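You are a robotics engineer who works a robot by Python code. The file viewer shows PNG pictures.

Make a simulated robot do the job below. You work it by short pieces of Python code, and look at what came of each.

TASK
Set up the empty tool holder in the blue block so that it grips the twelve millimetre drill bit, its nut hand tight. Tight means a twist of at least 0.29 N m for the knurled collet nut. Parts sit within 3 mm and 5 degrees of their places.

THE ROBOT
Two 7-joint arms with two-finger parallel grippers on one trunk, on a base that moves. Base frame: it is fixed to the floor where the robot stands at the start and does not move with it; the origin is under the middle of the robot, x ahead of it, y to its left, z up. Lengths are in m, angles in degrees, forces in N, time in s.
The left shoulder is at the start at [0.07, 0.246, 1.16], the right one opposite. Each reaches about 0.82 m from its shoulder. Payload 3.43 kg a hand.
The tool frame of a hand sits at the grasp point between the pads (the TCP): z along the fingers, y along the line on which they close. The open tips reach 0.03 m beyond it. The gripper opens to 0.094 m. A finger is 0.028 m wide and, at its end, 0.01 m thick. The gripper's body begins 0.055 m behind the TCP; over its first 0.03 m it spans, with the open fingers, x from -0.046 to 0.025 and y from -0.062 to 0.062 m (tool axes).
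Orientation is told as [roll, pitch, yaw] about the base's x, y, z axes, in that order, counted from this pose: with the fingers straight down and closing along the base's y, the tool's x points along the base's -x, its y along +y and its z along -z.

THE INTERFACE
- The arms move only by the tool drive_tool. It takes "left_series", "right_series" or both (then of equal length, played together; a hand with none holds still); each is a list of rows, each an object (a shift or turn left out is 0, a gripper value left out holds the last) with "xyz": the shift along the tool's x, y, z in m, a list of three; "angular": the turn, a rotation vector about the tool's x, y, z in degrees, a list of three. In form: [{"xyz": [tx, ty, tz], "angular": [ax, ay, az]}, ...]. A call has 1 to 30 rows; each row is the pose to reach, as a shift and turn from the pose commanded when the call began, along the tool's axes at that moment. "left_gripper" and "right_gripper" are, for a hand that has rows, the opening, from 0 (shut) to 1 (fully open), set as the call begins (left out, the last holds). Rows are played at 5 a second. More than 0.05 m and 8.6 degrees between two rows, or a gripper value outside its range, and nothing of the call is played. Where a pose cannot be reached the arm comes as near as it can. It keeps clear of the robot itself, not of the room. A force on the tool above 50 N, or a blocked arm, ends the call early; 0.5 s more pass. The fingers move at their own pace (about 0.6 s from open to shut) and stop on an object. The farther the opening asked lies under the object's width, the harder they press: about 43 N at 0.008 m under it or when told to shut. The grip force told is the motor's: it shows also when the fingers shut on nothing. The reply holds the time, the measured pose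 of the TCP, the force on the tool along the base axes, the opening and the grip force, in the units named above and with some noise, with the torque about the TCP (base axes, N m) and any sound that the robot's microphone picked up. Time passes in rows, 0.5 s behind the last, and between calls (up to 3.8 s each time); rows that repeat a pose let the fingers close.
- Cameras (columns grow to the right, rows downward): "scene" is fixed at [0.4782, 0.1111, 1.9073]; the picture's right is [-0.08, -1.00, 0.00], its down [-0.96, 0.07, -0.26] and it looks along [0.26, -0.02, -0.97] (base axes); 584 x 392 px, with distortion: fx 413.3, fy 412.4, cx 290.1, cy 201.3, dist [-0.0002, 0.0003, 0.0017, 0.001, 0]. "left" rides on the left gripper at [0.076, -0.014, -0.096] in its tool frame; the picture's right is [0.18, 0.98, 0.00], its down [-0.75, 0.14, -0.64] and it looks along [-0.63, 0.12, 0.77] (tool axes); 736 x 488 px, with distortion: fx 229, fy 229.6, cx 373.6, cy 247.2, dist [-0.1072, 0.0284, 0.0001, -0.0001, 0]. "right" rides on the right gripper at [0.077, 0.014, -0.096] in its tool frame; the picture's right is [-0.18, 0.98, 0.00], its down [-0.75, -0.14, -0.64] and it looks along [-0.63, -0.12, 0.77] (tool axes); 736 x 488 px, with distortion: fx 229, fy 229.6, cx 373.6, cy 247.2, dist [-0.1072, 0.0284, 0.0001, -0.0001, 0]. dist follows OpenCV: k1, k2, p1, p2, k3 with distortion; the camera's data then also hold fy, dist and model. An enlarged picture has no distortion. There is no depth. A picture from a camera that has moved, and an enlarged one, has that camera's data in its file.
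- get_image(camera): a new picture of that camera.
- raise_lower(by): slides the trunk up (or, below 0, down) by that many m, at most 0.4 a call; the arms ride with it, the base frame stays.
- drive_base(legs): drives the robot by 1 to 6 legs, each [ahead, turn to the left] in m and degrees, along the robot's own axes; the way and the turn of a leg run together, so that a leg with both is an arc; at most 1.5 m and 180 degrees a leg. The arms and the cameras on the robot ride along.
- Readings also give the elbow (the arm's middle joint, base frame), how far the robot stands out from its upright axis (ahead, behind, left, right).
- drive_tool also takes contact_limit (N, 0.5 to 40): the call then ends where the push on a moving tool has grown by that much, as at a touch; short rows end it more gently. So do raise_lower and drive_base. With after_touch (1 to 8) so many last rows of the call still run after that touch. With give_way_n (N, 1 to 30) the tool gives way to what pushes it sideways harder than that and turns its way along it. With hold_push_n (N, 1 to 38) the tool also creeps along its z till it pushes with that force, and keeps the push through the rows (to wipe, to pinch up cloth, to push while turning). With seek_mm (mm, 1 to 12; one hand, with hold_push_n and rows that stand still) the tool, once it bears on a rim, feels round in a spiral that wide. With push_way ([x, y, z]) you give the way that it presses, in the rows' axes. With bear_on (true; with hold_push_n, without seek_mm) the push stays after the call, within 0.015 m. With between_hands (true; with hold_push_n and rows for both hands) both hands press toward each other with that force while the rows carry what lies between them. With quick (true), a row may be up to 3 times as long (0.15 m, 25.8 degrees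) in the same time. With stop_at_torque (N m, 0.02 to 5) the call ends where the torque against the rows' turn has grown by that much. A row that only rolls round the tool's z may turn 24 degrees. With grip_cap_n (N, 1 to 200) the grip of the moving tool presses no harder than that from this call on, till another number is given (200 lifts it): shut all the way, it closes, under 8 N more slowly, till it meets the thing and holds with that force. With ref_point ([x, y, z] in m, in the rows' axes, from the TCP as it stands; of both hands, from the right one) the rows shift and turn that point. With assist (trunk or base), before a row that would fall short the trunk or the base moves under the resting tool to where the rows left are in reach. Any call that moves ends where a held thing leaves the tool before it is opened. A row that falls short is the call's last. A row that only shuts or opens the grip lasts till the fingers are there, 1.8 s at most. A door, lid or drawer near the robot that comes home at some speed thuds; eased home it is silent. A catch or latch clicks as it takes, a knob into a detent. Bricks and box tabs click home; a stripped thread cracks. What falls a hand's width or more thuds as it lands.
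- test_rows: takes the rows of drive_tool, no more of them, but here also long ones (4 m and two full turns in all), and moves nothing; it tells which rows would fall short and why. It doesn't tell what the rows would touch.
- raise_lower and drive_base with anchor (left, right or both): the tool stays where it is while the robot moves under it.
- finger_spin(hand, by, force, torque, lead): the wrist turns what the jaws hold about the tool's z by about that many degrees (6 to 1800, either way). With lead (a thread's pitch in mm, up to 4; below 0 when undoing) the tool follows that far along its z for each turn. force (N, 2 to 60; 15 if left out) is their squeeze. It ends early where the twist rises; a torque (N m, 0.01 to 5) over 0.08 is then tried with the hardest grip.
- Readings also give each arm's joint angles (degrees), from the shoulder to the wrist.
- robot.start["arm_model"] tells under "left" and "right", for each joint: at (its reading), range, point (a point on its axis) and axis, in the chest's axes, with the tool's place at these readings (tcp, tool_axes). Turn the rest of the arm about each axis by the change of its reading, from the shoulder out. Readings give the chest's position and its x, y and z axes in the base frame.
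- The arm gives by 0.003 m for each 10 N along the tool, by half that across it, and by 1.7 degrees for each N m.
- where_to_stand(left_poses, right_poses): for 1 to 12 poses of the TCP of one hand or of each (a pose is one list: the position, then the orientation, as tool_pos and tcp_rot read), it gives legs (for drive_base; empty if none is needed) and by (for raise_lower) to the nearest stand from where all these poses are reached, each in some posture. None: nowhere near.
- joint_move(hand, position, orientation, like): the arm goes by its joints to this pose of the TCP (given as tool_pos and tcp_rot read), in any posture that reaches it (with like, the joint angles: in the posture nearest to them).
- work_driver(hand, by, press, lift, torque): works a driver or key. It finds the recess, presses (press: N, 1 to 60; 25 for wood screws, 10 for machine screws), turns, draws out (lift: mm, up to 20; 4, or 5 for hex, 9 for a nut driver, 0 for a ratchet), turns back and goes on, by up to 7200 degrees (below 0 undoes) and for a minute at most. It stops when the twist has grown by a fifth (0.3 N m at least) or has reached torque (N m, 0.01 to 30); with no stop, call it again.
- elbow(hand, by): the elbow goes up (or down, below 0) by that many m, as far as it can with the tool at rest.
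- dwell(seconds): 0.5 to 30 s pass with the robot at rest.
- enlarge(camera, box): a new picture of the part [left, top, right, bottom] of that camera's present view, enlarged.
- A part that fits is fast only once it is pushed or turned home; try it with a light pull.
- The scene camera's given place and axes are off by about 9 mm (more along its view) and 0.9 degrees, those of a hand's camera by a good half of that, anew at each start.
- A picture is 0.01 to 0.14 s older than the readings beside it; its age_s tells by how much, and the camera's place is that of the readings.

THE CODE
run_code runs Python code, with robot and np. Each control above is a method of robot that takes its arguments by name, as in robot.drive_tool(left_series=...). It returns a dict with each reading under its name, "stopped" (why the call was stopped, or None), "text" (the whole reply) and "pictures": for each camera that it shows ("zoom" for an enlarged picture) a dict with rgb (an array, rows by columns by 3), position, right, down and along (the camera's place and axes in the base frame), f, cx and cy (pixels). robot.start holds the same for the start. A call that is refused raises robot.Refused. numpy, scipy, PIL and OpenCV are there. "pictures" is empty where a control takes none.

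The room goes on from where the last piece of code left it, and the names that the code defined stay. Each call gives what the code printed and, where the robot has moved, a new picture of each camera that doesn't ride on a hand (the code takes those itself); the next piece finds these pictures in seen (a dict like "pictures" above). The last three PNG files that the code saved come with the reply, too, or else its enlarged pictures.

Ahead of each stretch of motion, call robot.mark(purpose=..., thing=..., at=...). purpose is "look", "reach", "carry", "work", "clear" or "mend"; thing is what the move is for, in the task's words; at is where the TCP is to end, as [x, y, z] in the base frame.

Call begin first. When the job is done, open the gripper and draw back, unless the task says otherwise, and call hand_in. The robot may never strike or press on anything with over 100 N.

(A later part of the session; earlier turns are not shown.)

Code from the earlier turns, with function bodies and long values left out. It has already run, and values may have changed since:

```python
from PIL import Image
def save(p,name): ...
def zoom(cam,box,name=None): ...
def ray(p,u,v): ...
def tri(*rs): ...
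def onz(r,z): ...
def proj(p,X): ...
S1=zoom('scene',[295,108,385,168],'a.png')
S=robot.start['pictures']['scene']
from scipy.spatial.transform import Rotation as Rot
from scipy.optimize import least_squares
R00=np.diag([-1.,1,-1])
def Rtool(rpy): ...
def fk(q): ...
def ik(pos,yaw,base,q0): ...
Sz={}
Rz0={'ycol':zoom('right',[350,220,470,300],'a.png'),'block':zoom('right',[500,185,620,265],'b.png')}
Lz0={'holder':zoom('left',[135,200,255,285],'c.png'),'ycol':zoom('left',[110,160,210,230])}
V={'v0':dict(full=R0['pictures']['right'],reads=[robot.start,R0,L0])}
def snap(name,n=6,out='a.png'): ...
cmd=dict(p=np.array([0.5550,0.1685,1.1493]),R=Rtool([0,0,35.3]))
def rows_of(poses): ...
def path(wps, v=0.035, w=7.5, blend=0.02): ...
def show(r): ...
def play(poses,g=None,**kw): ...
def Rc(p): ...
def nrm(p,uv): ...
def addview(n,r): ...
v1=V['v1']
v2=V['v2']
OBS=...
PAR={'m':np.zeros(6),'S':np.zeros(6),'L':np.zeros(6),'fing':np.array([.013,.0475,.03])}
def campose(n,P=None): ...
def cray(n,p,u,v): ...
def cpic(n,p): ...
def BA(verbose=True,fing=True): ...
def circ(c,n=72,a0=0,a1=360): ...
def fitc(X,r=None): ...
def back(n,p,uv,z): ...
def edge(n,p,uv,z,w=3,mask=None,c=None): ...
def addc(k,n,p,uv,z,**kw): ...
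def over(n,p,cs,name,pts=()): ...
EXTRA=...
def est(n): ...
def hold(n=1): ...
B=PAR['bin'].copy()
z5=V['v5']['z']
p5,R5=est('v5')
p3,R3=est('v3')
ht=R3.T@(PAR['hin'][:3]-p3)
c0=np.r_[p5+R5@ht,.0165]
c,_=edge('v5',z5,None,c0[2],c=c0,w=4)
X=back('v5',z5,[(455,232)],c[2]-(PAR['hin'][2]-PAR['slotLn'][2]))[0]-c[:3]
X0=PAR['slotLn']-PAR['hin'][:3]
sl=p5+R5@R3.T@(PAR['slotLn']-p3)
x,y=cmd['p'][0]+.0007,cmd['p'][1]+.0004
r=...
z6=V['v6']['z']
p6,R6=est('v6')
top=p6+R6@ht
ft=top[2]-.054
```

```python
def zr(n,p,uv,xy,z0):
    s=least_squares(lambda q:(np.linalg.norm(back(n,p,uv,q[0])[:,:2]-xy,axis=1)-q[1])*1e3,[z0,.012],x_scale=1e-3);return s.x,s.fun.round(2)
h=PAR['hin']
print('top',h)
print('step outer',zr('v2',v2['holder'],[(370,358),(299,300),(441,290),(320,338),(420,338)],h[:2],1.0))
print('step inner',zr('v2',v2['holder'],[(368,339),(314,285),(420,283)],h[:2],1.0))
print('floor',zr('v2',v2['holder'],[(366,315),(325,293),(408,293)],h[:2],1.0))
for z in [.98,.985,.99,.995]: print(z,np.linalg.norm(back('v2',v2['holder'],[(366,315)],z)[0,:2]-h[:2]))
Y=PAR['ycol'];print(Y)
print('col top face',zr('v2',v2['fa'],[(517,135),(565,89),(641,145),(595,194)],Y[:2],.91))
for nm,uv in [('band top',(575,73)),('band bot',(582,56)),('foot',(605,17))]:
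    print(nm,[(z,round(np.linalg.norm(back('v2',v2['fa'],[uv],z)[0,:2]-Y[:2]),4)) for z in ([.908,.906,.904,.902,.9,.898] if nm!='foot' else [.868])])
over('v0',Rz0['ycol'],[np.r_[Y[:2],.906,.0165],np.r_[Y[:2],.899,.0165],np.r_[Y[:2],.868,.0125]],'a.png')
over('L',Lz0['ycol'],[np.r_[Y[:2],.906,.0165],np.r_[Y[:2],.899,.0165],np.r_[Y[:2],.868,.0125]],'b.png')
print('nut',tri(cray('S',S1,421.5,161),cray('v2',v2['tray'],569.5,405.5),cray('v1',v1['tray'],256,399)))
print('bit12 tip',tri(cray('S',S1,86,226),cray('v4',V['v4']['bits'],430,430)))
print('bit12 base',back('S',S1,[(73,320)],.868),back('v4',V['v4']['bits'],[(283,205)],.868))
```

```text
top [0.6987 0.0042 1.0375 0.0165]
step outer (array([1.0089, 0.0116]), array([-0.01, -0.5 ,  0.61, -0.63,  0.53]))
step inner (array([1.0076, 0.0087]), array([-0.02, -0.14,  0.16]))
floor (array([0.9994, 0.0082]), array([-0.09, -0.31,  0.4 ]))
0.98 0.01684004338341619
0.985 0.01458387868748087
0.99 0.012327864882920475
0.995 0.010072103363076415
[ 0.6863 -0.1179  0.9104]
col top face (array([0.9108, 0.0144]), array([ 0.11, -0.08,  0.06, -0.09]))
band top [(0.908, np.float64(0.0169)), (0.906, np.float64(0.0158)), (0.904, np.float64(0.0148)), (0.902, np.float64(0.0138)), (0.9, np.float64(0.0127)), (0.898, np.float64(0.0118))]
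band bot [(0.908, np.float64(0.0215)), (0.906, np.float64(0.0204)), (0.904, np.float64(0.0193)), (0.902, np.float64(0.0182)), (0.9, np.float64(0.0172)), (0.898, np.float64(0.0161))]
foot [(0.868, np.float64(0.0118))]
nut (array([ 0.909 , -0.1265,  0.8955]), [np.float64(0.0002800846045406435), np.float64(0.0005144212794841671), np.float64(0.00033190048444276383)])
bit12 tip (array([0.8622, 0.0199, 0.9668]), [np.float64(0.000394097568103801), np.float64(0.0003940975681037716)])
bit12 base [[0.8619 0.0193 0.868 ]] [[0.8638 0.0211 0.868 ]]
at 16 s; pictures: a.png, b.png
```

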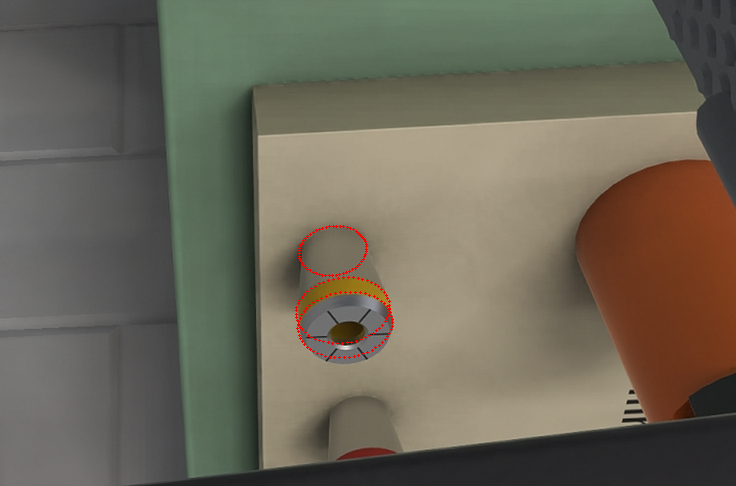

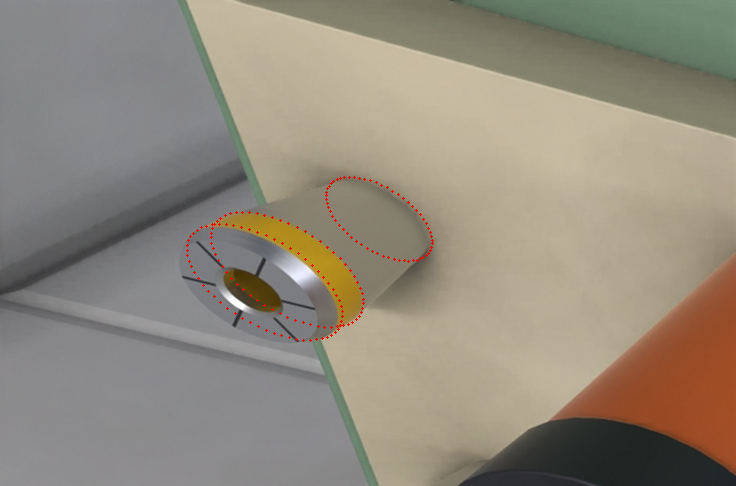

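```python
cmd['p']=np.array([0.6583,0.1991,0.9952]);cmd['R']=Rtool([0,0,-20.0])
Y=PAR['ycol'].copy()
ps=hold(2)+path([(.6583,.1991,1.062,-20),(Y[0],Y[1]+.01,1.045,-20),(Y[0],Y[1],0.962,-20)],v=0.04,blend=0.025)
print(len(ps),robot.test_rows(right_series=rows_of(ps))['text']);print(np.array([p for p,_ in ps]))
robot.mark(purpose='reach',thing='12 mm collet (yellow band)',at=[Y[0],Y[1],0.9305])
r=play(ps,g=0.6)
snap('v7',1,'c.png');addview('v7',r)
z7=V['v7']['z']=zoom('right',[315,135,445,225])
over('v7',z7,[np.r_[Y[:2],.9105,.0144],np.r_[Y[:2],.868,.012]],'a.png')
Sz['seated']=zoom('scene',[196,196,292,260],'b.png')
```

```text
16 every row is in reach
[[ 0.6583  0.1991  0.9952]
 [ 0.6583  0.1991  0.9952]
 [ 0.6583  0.1991  1.0072]
 [ 0.6583  0.1991  1.0363]
 [ 0.6595  0.1855  1.0596]
 [ 0.6628  0.1497  1.0593]
 [ 0.6662  0.1122  1.0572]
 [ 0.6697  0.0747  1.0551]
 [ 0.6731  0.0373  1.053 ]
 [ 0.6765 -0.0002  1.051 ]
 [ 0.6799 -0.0377  1.0489]
 [ 0.6834 -0.0752  1.0468]
 [ 0.686  -0.1049  1.0364]
 [ 0.6863 -0.1129  1.0028]
 [ 0.6863 -0.1164  0.9739]
 [ 0.6863 -0.1179  0.962 ]]
t 20.4 stopped None
 pos [0.6857, -0.1154, 0.9615] [0.0, 0.1, -20.1] cmd [ 0.6863 -0.1179  0.962 ] 
 F [-0.1, -0.2, 0.9] M [-0.01, 0.03, 0.0] w 0.0559 0.0 
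 q [137.3, 112.3, 49.2, 126.3, 32.9, 129.1, -151.8] chest [0.1504, 0.048, 1.16]
v7 cam [ 0.6188 -0.0756  1.0576] [0. 0. 0.]
v7 cam-read [-0.0002  0.0003  0.0001] [-0.0814  0.0577  0.168 ]
at 20 s; pictures: scene, c.png, a.png, b.png
```

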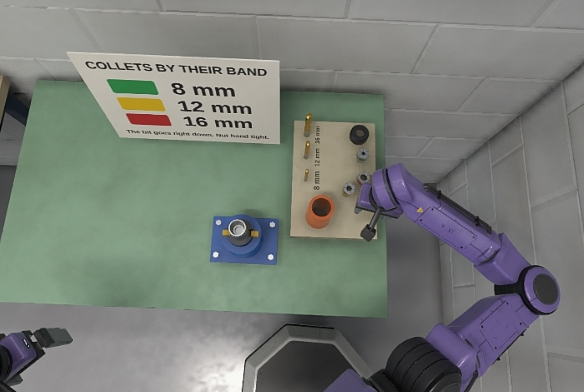

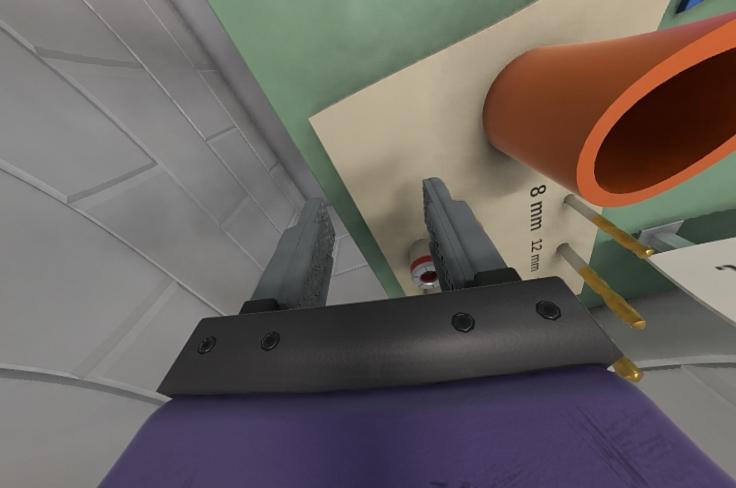

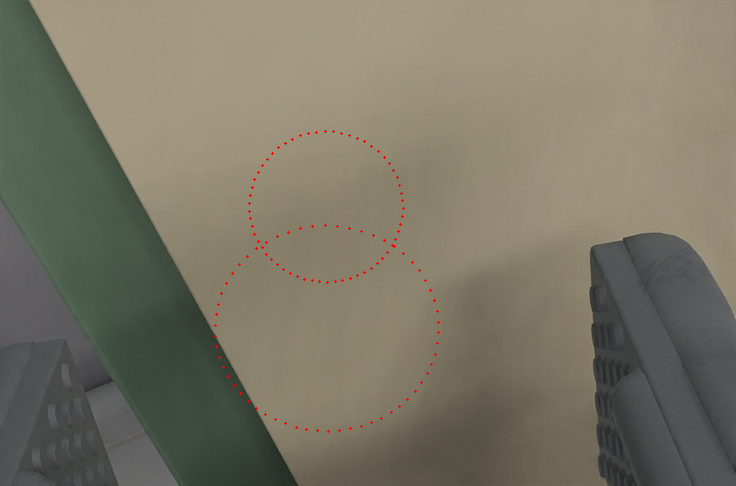

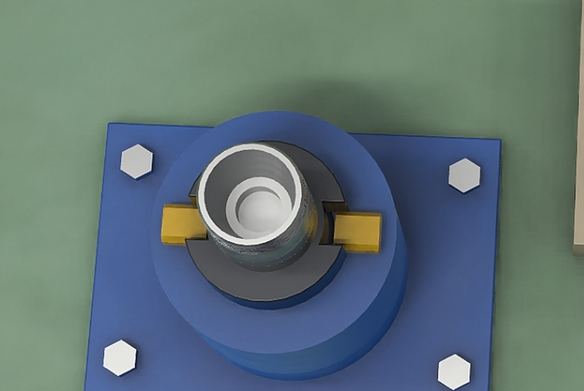

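```python
print(r['text'])
Sz['c2']=zoom('scene',[300,156,396,220],'a.png')
Sz['t2']=zoom('scene',[280,105,390,245],'b.png')
z7b=V['v7']['bits']=zoom('right',[400,180,700,390],'c.png')
```

```text
time: 20.4
left_tool_pos: [0.4311, 0.5552, 1.134]
left_tcp_rot: [0.1, 0.0, 35.5]
left_ft_force: [-0.3, -0.9, -0.1]
left_moment: [0.01, 0.02, 0.02]
left_width: 0.0941
left_gripper_force: 0.0
left_joint angles: [158.8, 7.3, 5.8, 90.7, 13.8, -81.6, 29.6]
left_elbow: [0.1498, 0.3935, 1.4191]
right_tool_pos: [0.6857, -0.1154, 0.9615]
right_tcp_rot: [0.0, 0.1, -20.1]
right_ft_force: [-0.1, -0.2, 0.9]
right_moment: [-0.01, 0.03, 0.0]
right_width: 0.0559
right_gripper_force: 0.0
right_joint angles: [137.3, 112.3, 49.2, 126.3, 32.9, 129.1, -151.8]
right_elbow: [0.471, -0.364, 1.0825]
right joints allow a turn about the tool's z of: [350.0, -20.0]
trunk travel left (down, up): [-0.74, 0.1]
robot x, y, heading: [0.1528, 0.046, 35.5]
stands out: [0.58, 0.272, 0.335, 0.592]
chest position: [0.1504, 0.048, 1.16]
chest axes: [[0.8148, 0.5798, -0.0001], [-0.5798, 0.8148, 0.0001], [0.0002, 0.0, 1.0]]
at 20 s; pictures: a.png, b.png, c.png
```

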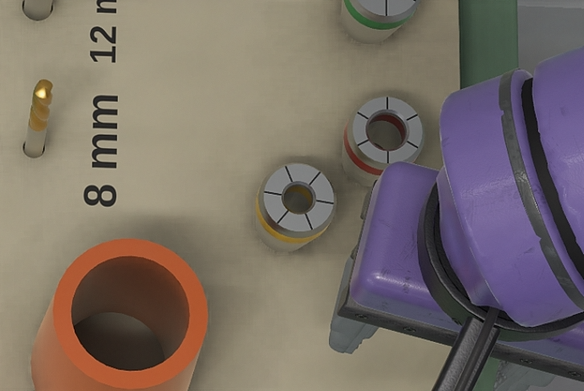

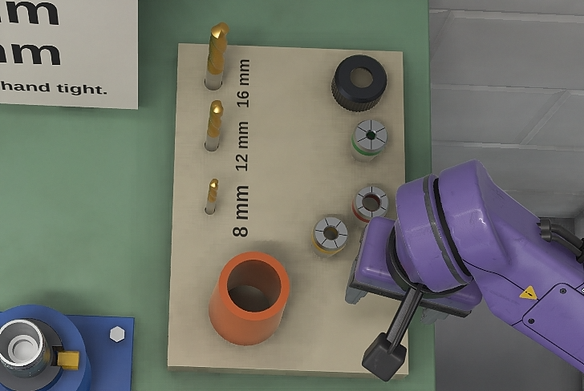

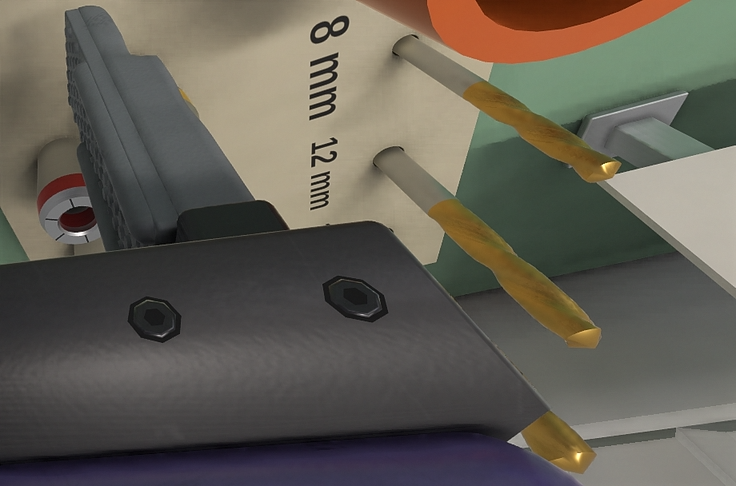

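```python
cY,_=edge('S',Sz['c2'],[(262,197),(297,163),(332,197),(297,232)],.9105)
print(back('S',Sz['c2'],[(297,197.5),(387,131)],.9105),PAR['rcol'])
print('sign corner',tri(cray('v4',V['v4']['bits'],586,157),cray('v2',v2['fb'],597,190),cray('S',Sz['t2'],138,109),cray('v5',V['v5']['full'],626,208)))
for n,p,uv in [('8 base','S',(Sz['c2'],34,148,405,45)),('12 base','S',(S1,73,320,388,158)),('8 tip','S',(Sz['c2'],43,88,613,175)),('12 tip','S',(S1,86,226,593,342)),('16 tip','S',(S1,92,46,585,468))]:
    print(n,tri(cray('S',*uv[:3]),cray('v7',z7b,*uv[3:])))
for xy,uv in [((.797,.028),(472,92)),((.862,.02),(441,208))]:
    print('flute start',tri((np.r_[xy,0],np.array([0,0,1.])),cray('v7',z7b,*uv)))
cS,_=edge('S',Sz['seated'],[(205,194),(251,149),(296,194),(251,238)],1.009)
```

```text
S circle [ 0.7544 -0.0763  0.9105  0.0145] n 86 rms 0.098
[[ 0.7543 -0.0757  0.9105]
 [ 0.7799 -0.1167  0.9105]] [ 0.7802 -0.1167  0.9104]
sign corner (array([0.6311, 0.0998, 1.2141]), [np.float64(0.07932413310160936), np.float64(0.045757487395618246), np.float64(0.12099057923682147), np.float64(0.12473925187397696)])
8 base (array([0.7961, 0.0279, 0.8718]), [np.float64(0.0005327363754568143), np.float64(0.0005327363754566833)])
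12 base (array([0.86  , 0.02  , 0.8723]), [np.float64(0.00042746800153500744), np.float64(0.0004274680015350204)])
8 tip (array([0.7961, 0.0284, 0.9514]), [np.float64(0.0006248218547250357), np.float64(0.0006248218547250508)])
12 tip (array([0.861 , 0.0207, 0.9679]), [np.float64(0.0013007119643025982), np.float64(0.0013007119643024768)])
16 tip (array([0.9254, 0.0138, 0.9859]), [np.float64(0.0018678002462032524), np.float64(0.0018678002462032051)])
flute start (array([0.797 , 0.0279, 0.9052]), [np.float64(7.634675527273925e-05), np.float64(7.634675527276529e-05)])
flute start (array([0.8618, 0.0204, 0.9044]), [np.float64(0.00046759785111915897), np.float64(0.00046759785111919063)])
S circle [0.657  0.1995 1.009  0.0165] n 88 rms 0.067
at 20 s; pictures: none, as the robot has not moved
```

```python
print('sign corner',tri(cray('v4',V['v4']['bits'],586,157),cray('v2',v2['fb'],597,190),cray('S',Sz['t2'],138,109)))
cmd['p']=np.array([0.6860,-0.1165,0.9617])
Y=np.array([.7545,-.0760,.9105])
robot.mark(purpose='reach',thing='12 mm collet (yellow band)',at=[Y[0],Y[1],0.9305])
r=play(path([(Y[0],Y[1],0.957,-50)],v=0.025))
snap('v8',1,'c.png');addview('v8',r)
z8=V['v8']['z']=zoom('right',[315,135,445,225])
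over('v8',z8,[np.r_[Y[:2],.9105,.0144],np.r_[Y[:2],.868,.012]],'a.png')
```

```text
sign corner (array([0.8947, 0.0877, 0.893 ]), [np.float64(0.00043373634037915883), np.float64(8.997481686204712e-05), np.float64(0.0004434330794917472)])
t 22.1 stopped None
 pos [0.7548, -0.0774, 0.9561] [-0.2, -0.2, -50.2] cmd [ 0.7545 -0.076   0.957 ] 
 F [-0.6, -0.5, -0.3] M [0.01, 0.03, 0.0] w 0.0559 0.0 
 q [155.7, 91.7, 22.8, 110.3, 53.1, 108.5, -109.5] chest [0.1502, 0.048, 1.16]
v8 cam [ 0.7151 -0.0106  1.0512] [0. 0. 0.]
v8 cam-read [-0.0005 -0.0021  0.0007] [-0.109   0.0314  0.1739]
at 22 s; pictures: scene, c.png, a.png
```

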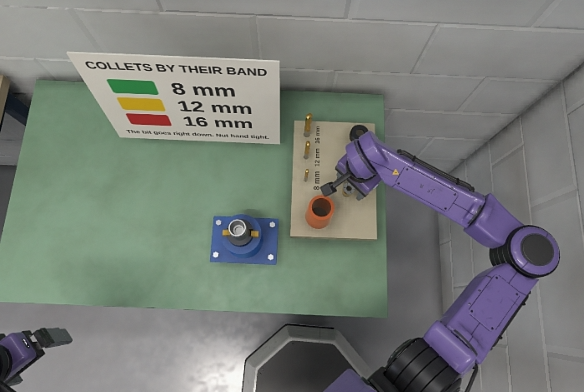

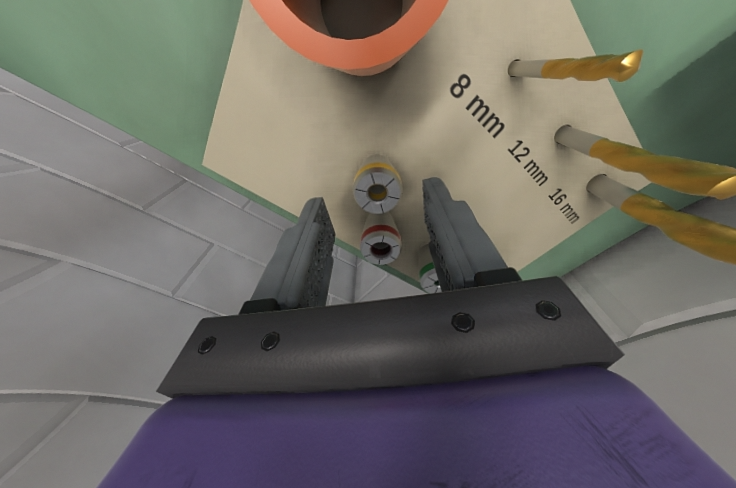

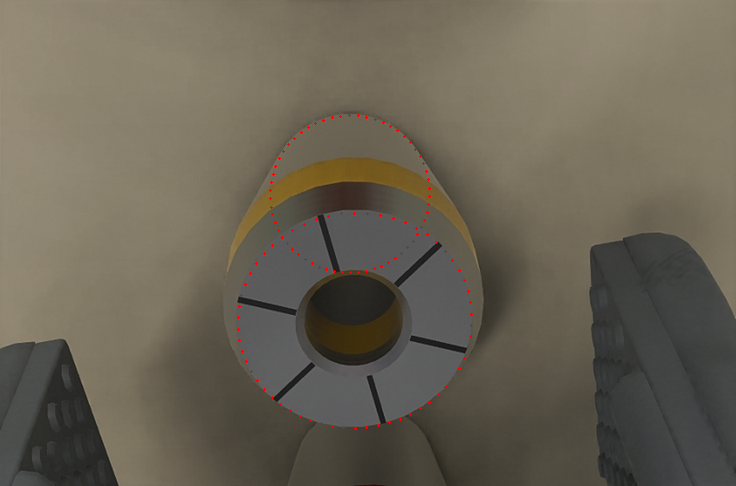

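```python
V['v8']['bits']=zoom('right',[490,40,736,215],'a.png')
V['v8']['red']=zoom('right',[320,205,440,285],'b.png')
addc('y2','S',Sz['c2'],None,.9105,c=cY.copy())
addc('y2','v8',z8,None,.9105,c=np.r_[Y,.0144],w=5)
addc('r2','S',Sz['c2'],None,.9105,c=np.r_[PAR['rcol'][:2],.9105,.0144])
addc('r2','v8',V['v8']['red'],None,.9105,c=np.r_[PAR['rcol'][:2],.9105,.0144],w=6)
addc('r2','v2',v2['tray'],None,.9105,c=np.r_[PAR['rcol'][:2],.9105,.0144],w=2)
EXTRA+=[lambda P:(P['y2'][2:]-P['r2'][2:])/1e-4]
OBS['trayNR'].append(('v8',V['v8']['full'],202.5,163.5));OBS['trayNR'].append(('v7',V['v7']['full'],309,118.5))
BA(['m','v8','y2','r2','bout','hin','trayNR'])
p8,R8=est('v8');print(p8,Rot.from_matrix(R8@R00.T).as_euler('xyz',degrees=True),PAR['y2'][:3]-p8)
```

```text
S circle [ 0.7544 -0.0763  0.9105  0.0145] n 84 rms 0.095
v8 circle [ 0.7542 -0.0758  0.9105  0.0145] n 89 rms 0.035
S circle [ 0.7805 -0.1168  0.9105  0.0145] n 83 rms 0.078
v8 circle [ 0.7805 -0.1163  0.9105  0.0145] n 81 rms 0.037
v2 circle [ 0.7803 -0.1168  0.9105  0.0145] n 77 rms 0.073
m [-0.0089 -0.0034  0.0067 -0.0079  0.0078 -0.0008] sd [0.5 0.2 1.2 1.  1.  1.3]
trayNR [ 0.6269 -0.1378  0.8681] sd [0.4 0.4 1.3]
hin [0.6987 0.0045 1.0375 0.0165] sd [0.5 0.4 1.3 0. ]
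bout [0.6566 0.1987 0.935  0.048 ] sd [0.5 0.4 1.3 0.1]
y2 [ 0.7542 -0.076   0.9105  0.0145] sd [0.5 0.5 1.5 0.1]
r2 [ 0.7804 -0.1164  0.9105  0.0145] sd [0.6 0.7 1.5 0.1]
v8 [-0.     -0.0001  0.     -0.0001  0.0001  0.0001] sd [0.3 0.3 0.4 0.9 0.9 0.9]
cost 40.2422238399142 []
[ 0.7541 -0.0784  0.9558] [ -0.1514  -0.1868 -50.284 ] [ 0.0001  0.0024 -0.0453]
at 22 s; pictures: a.png, b.png
```

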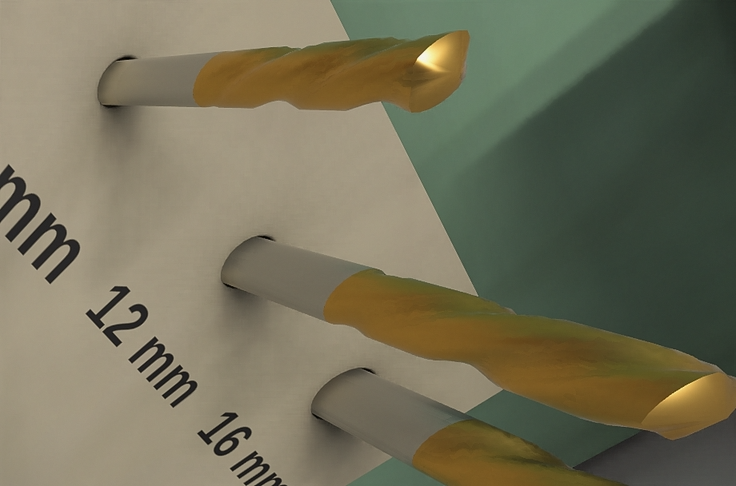

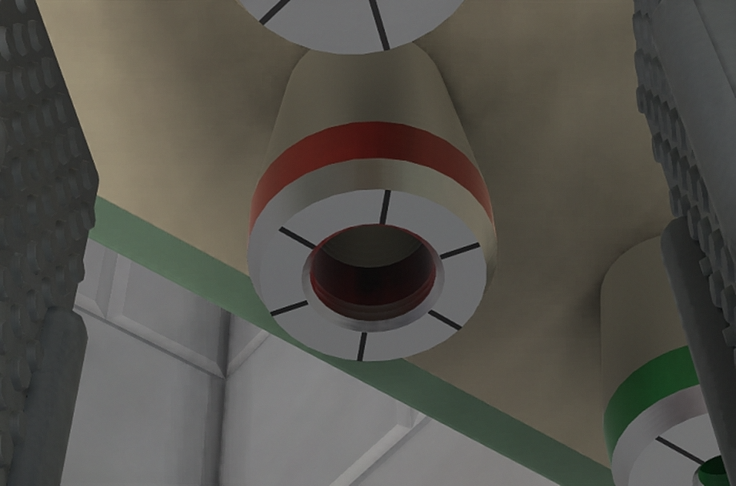

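```python
t=cmd['p']+[0.0001,0.0019,-0.0263]
r=play(path([(*t,-50)],v=0.02),g=0.48)
snap('v9',1,None);addview('v9',r)
z9=V['v9']['z']=zoom('right',[305,155,455,255])
c,_=edge('v9',z9,None,.9105,c=PAR['y2'].copy(),w=8);p9,R9=est('v9');yt=R9.T@(c[:3]-p9);print('in tool',yt)
over('v9',z9,[c],'a.png')
if abs(yt[0])<.002 and abs(yt[1])<.0015 and 0.0175<yt[2]<0.022:
    r=play(hold(1),g=0.0,grip_cap_n=25)
    snap('v10',1,None);addview('v10',r)
    z10=V['v10']['z']=zoom('right',[305,155,455,255]);over('v10',z10,[c],'b.png')
```

```text
t 23.3 stopped None
 pos [0.7546, -0.0756, 0.9299] [-0.2, -0.2, -50.2] cmd [ 0.7546 -0.0741  0.9307] 
 F [-0.1, 0.1, -0.5] M [0.0, -0.01, -0.04] w 0.0454 0.1 
 q [153.4, 89.8, 19.9, 109.8, 56.6, 100.9, -105.5] chest [0.1503, 0.0481, 1.16]
v9 cam [ 0.7159 -0.0082  1.0249] [0. 0. 0.]
v9 cam-read [-0.0006 -0.0008  0.0009] [-0.1304  0.1171  0.065 ]
v9 circle [ 0.7542 -0.0756  0.9105  0.0145] n 83 rms 0.031
in tool [0.0006 0.0001 0.019 ]
t 24.3 stopped None
 pos [0.7547, -0.0757, 0.93] [-0.3, -0.1, -50.2] cmd [ 0.7546 -0.0741  0.9307] 
 F [-0.4, 0.3, 1.0] M [-0.01, 0.05, 0.02] w 0.0322 26.4 
 q [153.4, 89.7, 19.9, 109.7, 56.7, 100.9, -105.6] chest [0.1504, 0.0482, 1.16]
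v10 cam [ 0.7162 -0.0082  1.0251] [0. 0. 0.]
v10 cam-read [-0.0006 -0.0008  0.0008] [-0.1223  0.0334  0.0701]
at 24 s; pictures: scene, a.png, b.png
```

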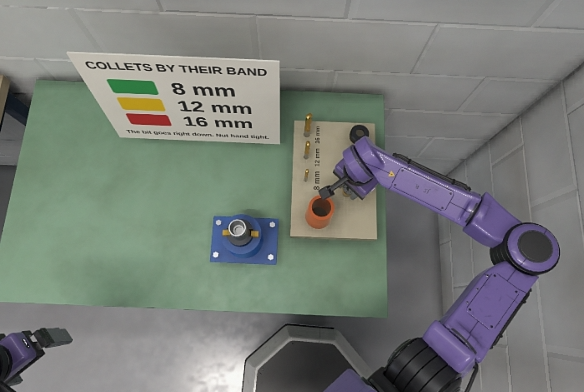

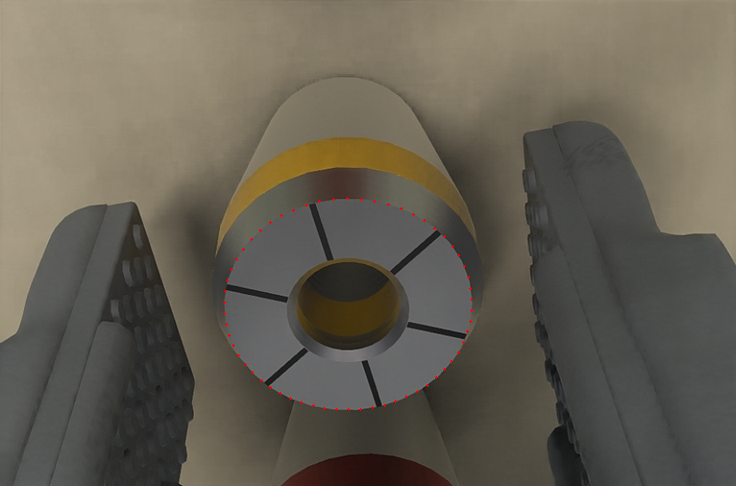

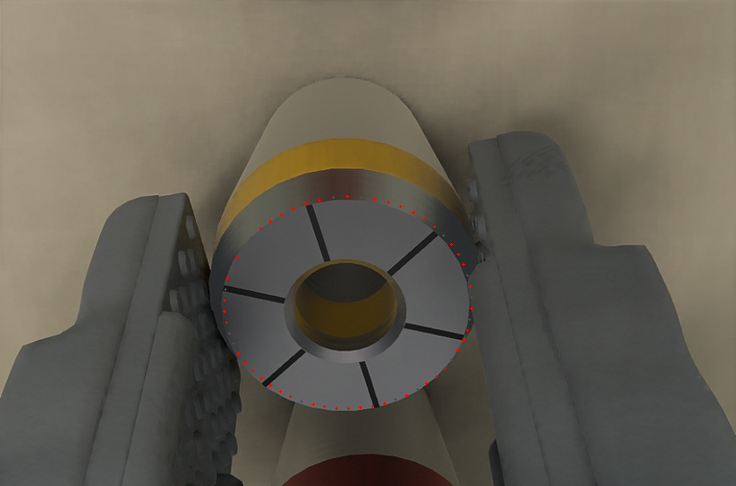

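```python
C0=np.array([0.8947,0.0877,0.893]);nv=np.array([np.sin(np.radians(7.2)),np.cos(np.radians(7.2)),0])
o,d=cray('S',S,279.5,60.5);print('sign top',o+d*((C0-o)@nv)/(d@nv))
HC=np.array([.657,.1995,1.009])
cmd['p']=est('v10')[0].copy()
robot.mark(purpose='carry',thing='12 mm collet (yellow band)',at=[HC[0],HC[1],1.04])
ps=path([(cmd['p'][0],cmd['p'][1],1.06,-50),(HC[0]+.012,HC[1]-.04,1.098,-28),(HC[0],HC[1],1.082,-25)],v=0.035,blend=0.025)
print(len(ps),robot.test_rows(right_series=rows_of(ps))['text'])
r=play(ps)
snap('v11',1,'c.png');addview('v11',r)
z11=V['v11']['z']=zoom('right',[305,155,455,255])
V['v11']['b']=zoom('right',[260,40,490,195])
p11,R11=est('v11')
over('v11',z11,[np.r_[p11+R11@yt,.0145],np.r_[p11+R11@(yt+[0,0,.0425]),.012]],'a.png')
over('v11',V['v11']['b'],[PAR['bout'],np.r_[HC,.0165]],'b.png',[PAR[k] for k in('boltNR','boltNL','boltFL')])
```

```text
sign top [0.9503 0.0807 1.1862]
15 every row is in reach
t 27.8 stopped None
 pos [0.6593, 0.2007, 1.0834] [-0.3, -0.1, -25.1] cmd [0.657  0.1995 1.082 ] 
 F [0.7, -0.8, -1.3] M [0.0, -0.02, -0.01] w 0.0322 25.9 
 q [127.6, 39.1, 61.2, 98.3, 86.6, 100.9, -100.3] chest [0.1505, 0.0484, 1.1604]
v11 cam [0.5939 0.2464 1.1777] [0. 0. 0.]
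v11 cam-read [ 0.0018 -0.0008  0.0018] [-0.1651  0.1873  0.1473]
at 28 s; pictures: scene, c.png, a.png, b.png
```

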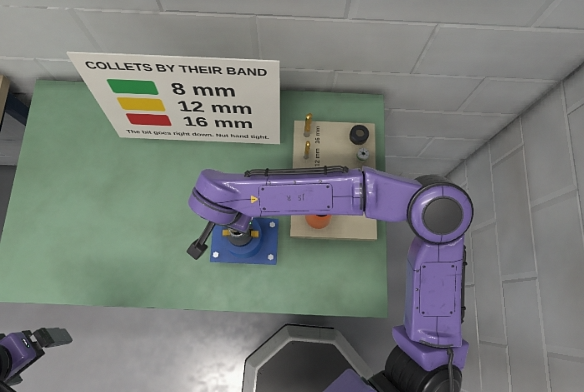

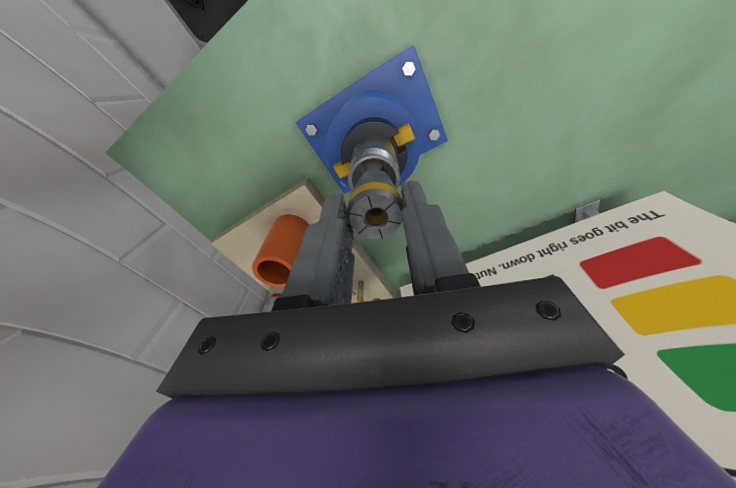

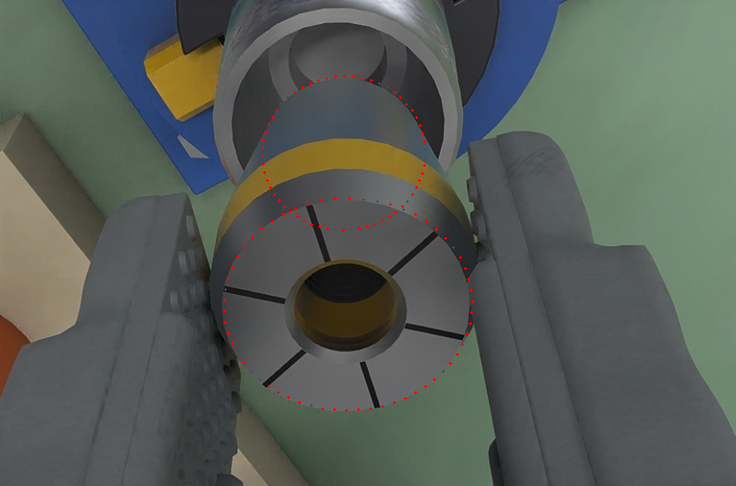

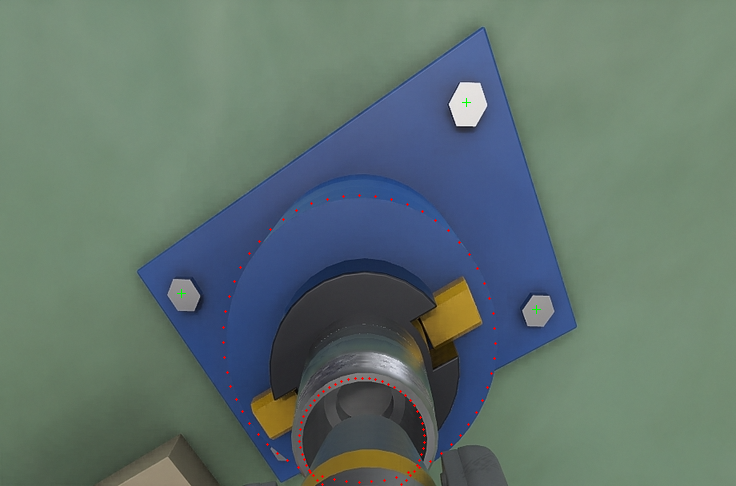

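```python
b11=V['v11']['b']
OBS['boltNR'].append(('v11',b11,184,295.5));OBS['boltNL'].append(('v11',b11,468,104));OBS['boltFL'].append(('v11',b11,538.5,311))
addc('bout','v11',b11,None,B[2],c=PAR['bout'].copy(),mask=lambda u,v:v<400,w=4)
addc('hs','v11',z11,None,1.009,c=np.r_[HC,.0165],mask=lambda u,v:v<160,w=7)
addc('hs','S',Sz['seated'],None,1.009,c=cS.copy())
BA(['m','v11','hs','bout'])
p11,R11=est('v11');cc=p11+R11@(yt+[0,0,.02]);print(p11,cc,PAR['hs'][:3]-cc)
dxy=PAR['hs'][:2]-cc[:2]
assert np.linalg.norm(dxy)<.003
cmd['p']=p11.copy();x,y=p11[:2]+dxy
r=play(path([(x,y,1.052,-25)],v=0.018))
if not r['stopped'] and r['right_ft_force'][2]<2:
    r=play(path([(x,y,1.034,-25)],v=0.004),contact_limit=5)
snap('v12',1,'c.png');addview('v12',r)
z12=V['v12']['z']=zoom('right',[305,145,455,245]);p12,R12=est('v12');print(p12)
over('v12',z12,[np.r_[p12+R12@yt,.0145],np.r_[PAR['hs'][:3],.019]],'a.png')
```

```text
v11 circle [0.6578 0.199  0.9344 0.048 ] n 34 rms 0.063
v11 circle [0.6582 0.1996 1.009  0.0166] n 53 rms 0.035
S circle [0.657  0.1996 1.009  0.0165] n 88 rms 0.067
m [-0.009  -0.0033  0.0069 -0.0076  0.0079 -0.0002] sd [0.5 0.2 1.2 1.  1.  1.3]
bout [0.6569 0.1987 0.9347 0.048 ] sd [0.5 0.4 1.3 0.1]
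hs [0.6571 0.1995 1.0098 0.0165] sd [0.6 0.4 1.6 0.1]
v11 [-0.0009 -0.0002  0.0002 -0.0002  0.0005 -0.0002] sd [0.3 0.3 0.4 0.8 0.9 0.9]
cost 44.64631037784024 []
[0.6574 0.2005 1.0827] [0.6569 0.2008 1.0437] [ 0.0002 -0.0013 -0.0339]
t 28.9 stopped None
 pos [0.6578, 0.2011, 1.0515] [-0.2, 0.1, -25.3] cmd [0.6576 0.1993 1.052 ] 
 F [0.2, -1.4, -1.5] M [0.03, 0.01, -0.01] w 0.0322 25.5 
 q [124.7, 39.9, 60.4, 100.1, 85.5, 96.9, -97.4] chest [0.1506, 0.0483, 1.1604]
time: 30.7
left_tool_pos: [0.4306, 0.5542, 1.1344]
left_tcp_rot: [0.1, 0.0, 35.5]
left_ft_force: [0.4, 0.3, 0.2]
left_moment: [0.0, -0.04, -0.02]
left_width: 0.0941
left_gripper_force: 0.0
left_joint angles: [158.7, 7.3, 5.8, 90.8, 13.8, -81.5, 29.6]
left_elbow: [0.1522, 0.3919, 1.418]
right_tool_pos: [0.6567, 0.2006, 1.041]
right_tcp_rot: [-0.2, 0.1, -25.3]
right_ft_force: [-0.5, 0.2, 0.8]
right_moment: [0.02, 0.01, 0.05]
right_width: 0.0322
right_gripper_force: 24.8
right_joint angles: [123.5, 40.0, 60.2, 100.6, 85.0, 95.4, -96.4]
right_elbow: [0.6163, -0.1286, 1.2801]
right joints allow a turn about the tool's z of: [270.0, -70.0]
trunk travel left (down, up): [-0.741, 0.099]
robot x, y, heading: [0.1528, 0.046, 35.5]
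stands out: [0.58, 0.272, 0.335, 0.491]
chest position: [0.1501, 0.0481, 1.1603]
chest axes: [[0.8148, 0.5798, 0.0001], [-0.5798, 0.8148, 0.0], [-0.0001, 0.0, 1.0]]
stopped in row 7 (right hand): the force on the tool changed by as much as was asked; the commanded pose now lies on the row's line, as far along as the tool got
t 30.7 stopped stopped in row 7 (right hand): the force on the tool changed by as much as was asked; the commanded pose now lies on the row's line, as far along as the tool got
 pos [0.6567, 0.2006, 1.041] [-0.2, 0.1, -25.3] cmd [0.6567 0.2006 1.041 ] 
 F [-0.5, 0.2, 0.8] M [0.02, 0.01, 0.05] w 0.0322 24.8 
 q [123.5, 40.0, 60.2, 100.6, 85.0, 95.4, -96.4] chest [0.1501, 0.0481, 1.1603]
v12 cam [0.5925 0.2439 1.1371] [0. 0. 0.]
v12 cam-read [-0.0003 -0.0026  0.    ] [-0.0619 -0.0041  0.0748]
[0.6563 0.1994 1.041 ]
at 31 s; pictures: scene, c.png, a.png
```

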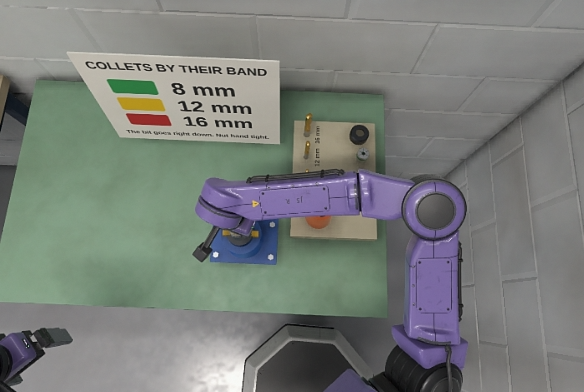

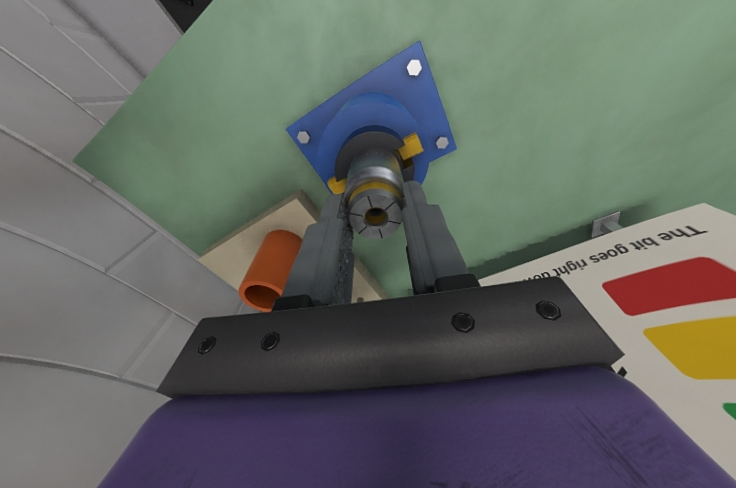

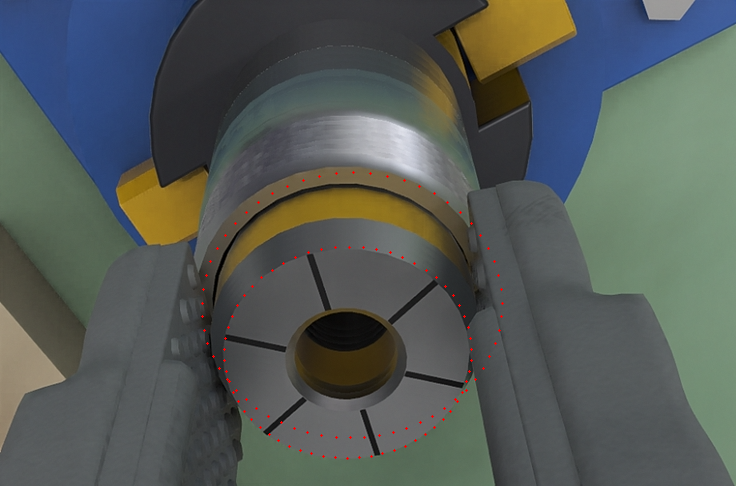

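```python
cmd['p']=np.array([0.6566,0.1996,1.0405]);cmd['R']=Rtool([-0.15,0,-25.25])
BT=np.array([.8618,.0204])
ps=hold(2)+path([(.6566,.1996,1.085,-25.25),(.80,.052,1.06,-33),(BT[0],BT[1],1.012,-35)],v=0.035,blend=0.02)
print(len(ps),robot.test_rows(right_series=rows_of(ps))['text'])
robot.mark(purpose='reach',thing='twelve millimetre drill bit',at=[BT[0],BT[1],0.955])
r=play(ps,g=0.48)
snap('v13',1,'c.png');addview('v13',r)
z13=V['v13']['z']=zoom('right',[300,105,460,215])
over('v13',z13,[np.r_[BT,.965,.006],np.r_[BT,.868,.0065]],'a.png')
Sz['col']=zoom('scene',[196,196,292,260],'b.png')
```

```text
14 every row is in reach
t 34.2 stopped None
 pos [0.8628, 0.0196, 1.0095] [0.1, 0.0, -35.0] cmd [0.8618 0.0204 1.012 ] 
 F [0.4, 0.7, -0.1] M [-0.01, -0.01, 0.03] w 0.0452 0.1 
 q [122.8, 55.3, 47.0, 75.0, 82.1, 97.0, -128.0] chest [0.1503, 0.048, 1.1604]
v13 cam [0.8077 0.0744 1.1071] [0. 0. 0.]
v13 cam-read [-0.0005 -0.0005 -0.0016] [-0.0636 -0.0201  0.0558]
at 34 s; pictures: scene, c.png, a.png, b.png
```

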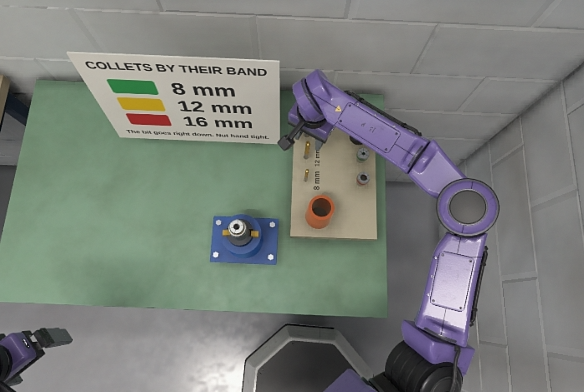

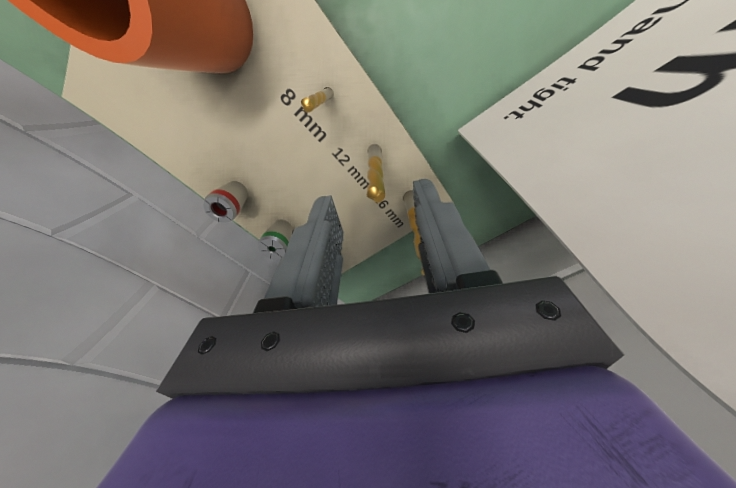

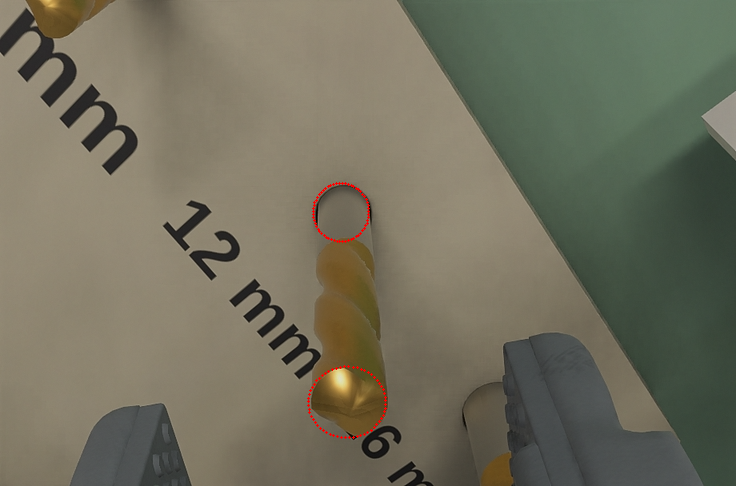

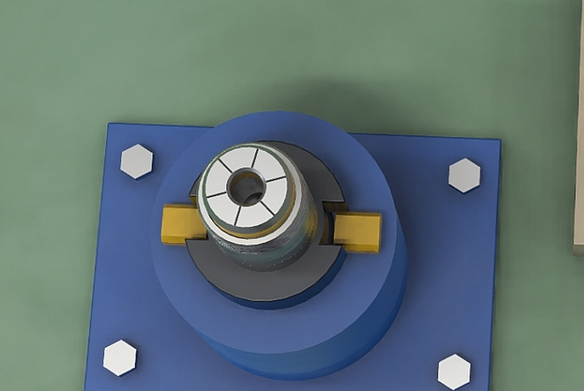

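```python
p13,R13=est('v13');print(p13)
V['v13']['cols']=zoom('right',[180,165,330,275])
cmd['p']=p13.copy();cmd['R']=Rtool([0.05,0,-35])
r=play(path([(BT[0],BT[1]+.0002,0.99,-35),(BT[0],BT[1]+.0002,0.955,-35)],v=0.022,blend=.008),g=0.3)
snap('v14',1,None);addview('v14',r)
z14=V['v14']['z']=zoom('right',[290,135,470,290])
over('v14',z14,[np.r_[BT,.965,.006],np.r_[BT,.868,.0065]],'a.png')
p14,R14=est('v14');print(p14,R14.T@(np.r_[BT,.965]-p14))
```

```text
[0.8628 0.0193 1.0103]
t 35.6 stopped None
 pos [0.8634, 0.0219, 0.9557] [0.1, 0.1, -35.0] cmd [0.8618 0.0206 0.955 ] 
 F [1.1, 0.4, -0.1] M [0.0, 0.01, -0.01] w 0.0285 0.0 
 q [116.1, 55.5, 47.9, 75.3, 83.5, 89.3, -124.0] chest [0.1504, 0.048, 1.1604]
v14 cam [0.8078 0.0772 1.0516] [0. 0. 0.]
v14 cam-read [ 0.0004 -0.0006  0.0002] [ 0.1599  0.0133 -0.045 ]
[0.863  0.0218 0.9556] [ 0.0002 -0.0018 -0.0094]
at 36 s; pictures: scene, a.png
```

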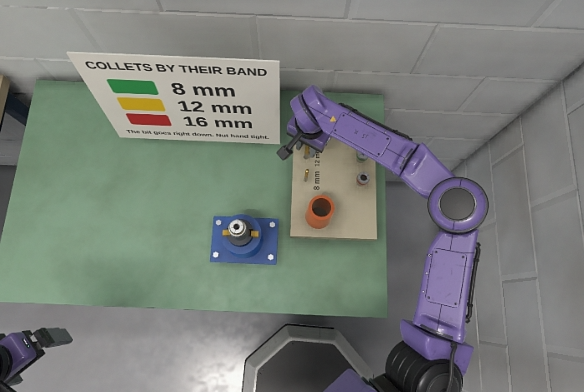

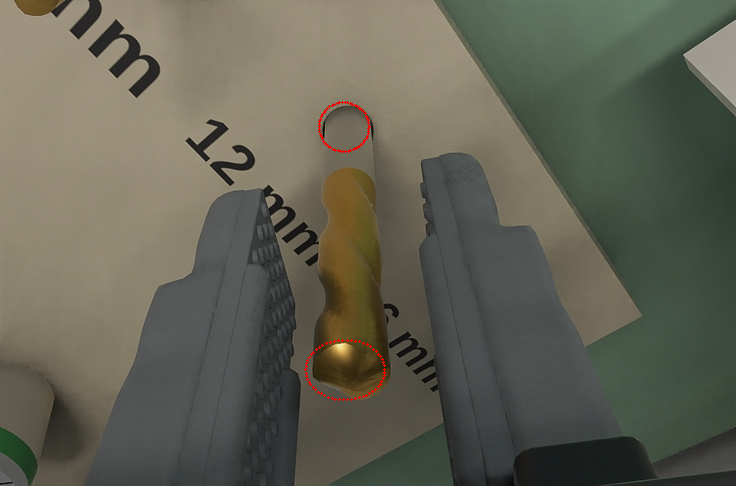

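```python
r=play([(cmd['p']+cmd['R']@[0,-.0008,0],cmd['R'].copy())]*2,g=0.0,grip_cap_n=200)
snap('v15',1,None);addview('v15',r)
z15=V['v15']['z']=zoom('right',[290,135,470,290],'a.png')
assert 0.008<r['right_width']<0.0135 and r['right_gripper_force']>30
cmd['p']=est('v15')[0].copy()
HC=PAR['hs'][:3].copy()
robot.mark(purpose='carry',thing='twelve millimetre drill bit',at=[HC[0],HC[1],1.075])
ps=path([(cmd['p'][0],cmd['p'][1],1.075,-35),(.78,.075,1.15,-32),(HC[0]+.018,HC[1]-.018,1.162,-26),(HC[0],HC[1],1.150,-25)],v=0.03,blend=0.022)
print(len(ps),robot.test_rows(right_series=rows_of(ps))['text'])
r=play(ps)
snap('v16',1,'c.png');addview('v16',r)
z16=V['v16']['z']=zoom('right',[290,135,470,290],'b.png')
```

```text
t 36.4 stopped None
 pos [0.8621, 0.0211, 0.956] [0.1, 0.1, -35.0] cmd [0.8613 0.0199 0.955 ] 
 F [0.3, 0.7, 0.3] M [0.03, 0.02, 0.01] w 0.0112 43.4 
 q [116.1, 55.7, 47.8, 75.4, 83.4, 89.3, -124.1] chest [0.1503, 0.0481, 1.1604]
v15 cam [0.8065 0.0762 1.0522] [0. 0. 0.]
v15 cam-read [ 0.0006 -0.0008  0.0001] [0.0723 0.1388 0.1041]
16 every row is in reach
t 40.1 stopped None
 pos [0.6581, 0.2004, 1.1505] [0.0, 0.0, -24.8] cmd [0.6571 0.1995 1.15  ] 
 F [0.6, -0.2, -1.4] M [0.0, 0.02, 0.01] w 0.0112 43.1 
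 q [134.9, 36.5, 60.9, 92.8, 89.5, 108.9, -107.7] chest [0.1504, 0.0483, 1.1604]
v16 cam [0.5936 0.2439 1.246 ] [0. 0. 0.]
v16 cam-read [-0.0001 -0.0017  0.0005] [-0.0474  0.0243  0.1291]
at 40 s; pictures: scene, a.png, c.png, b.png
```

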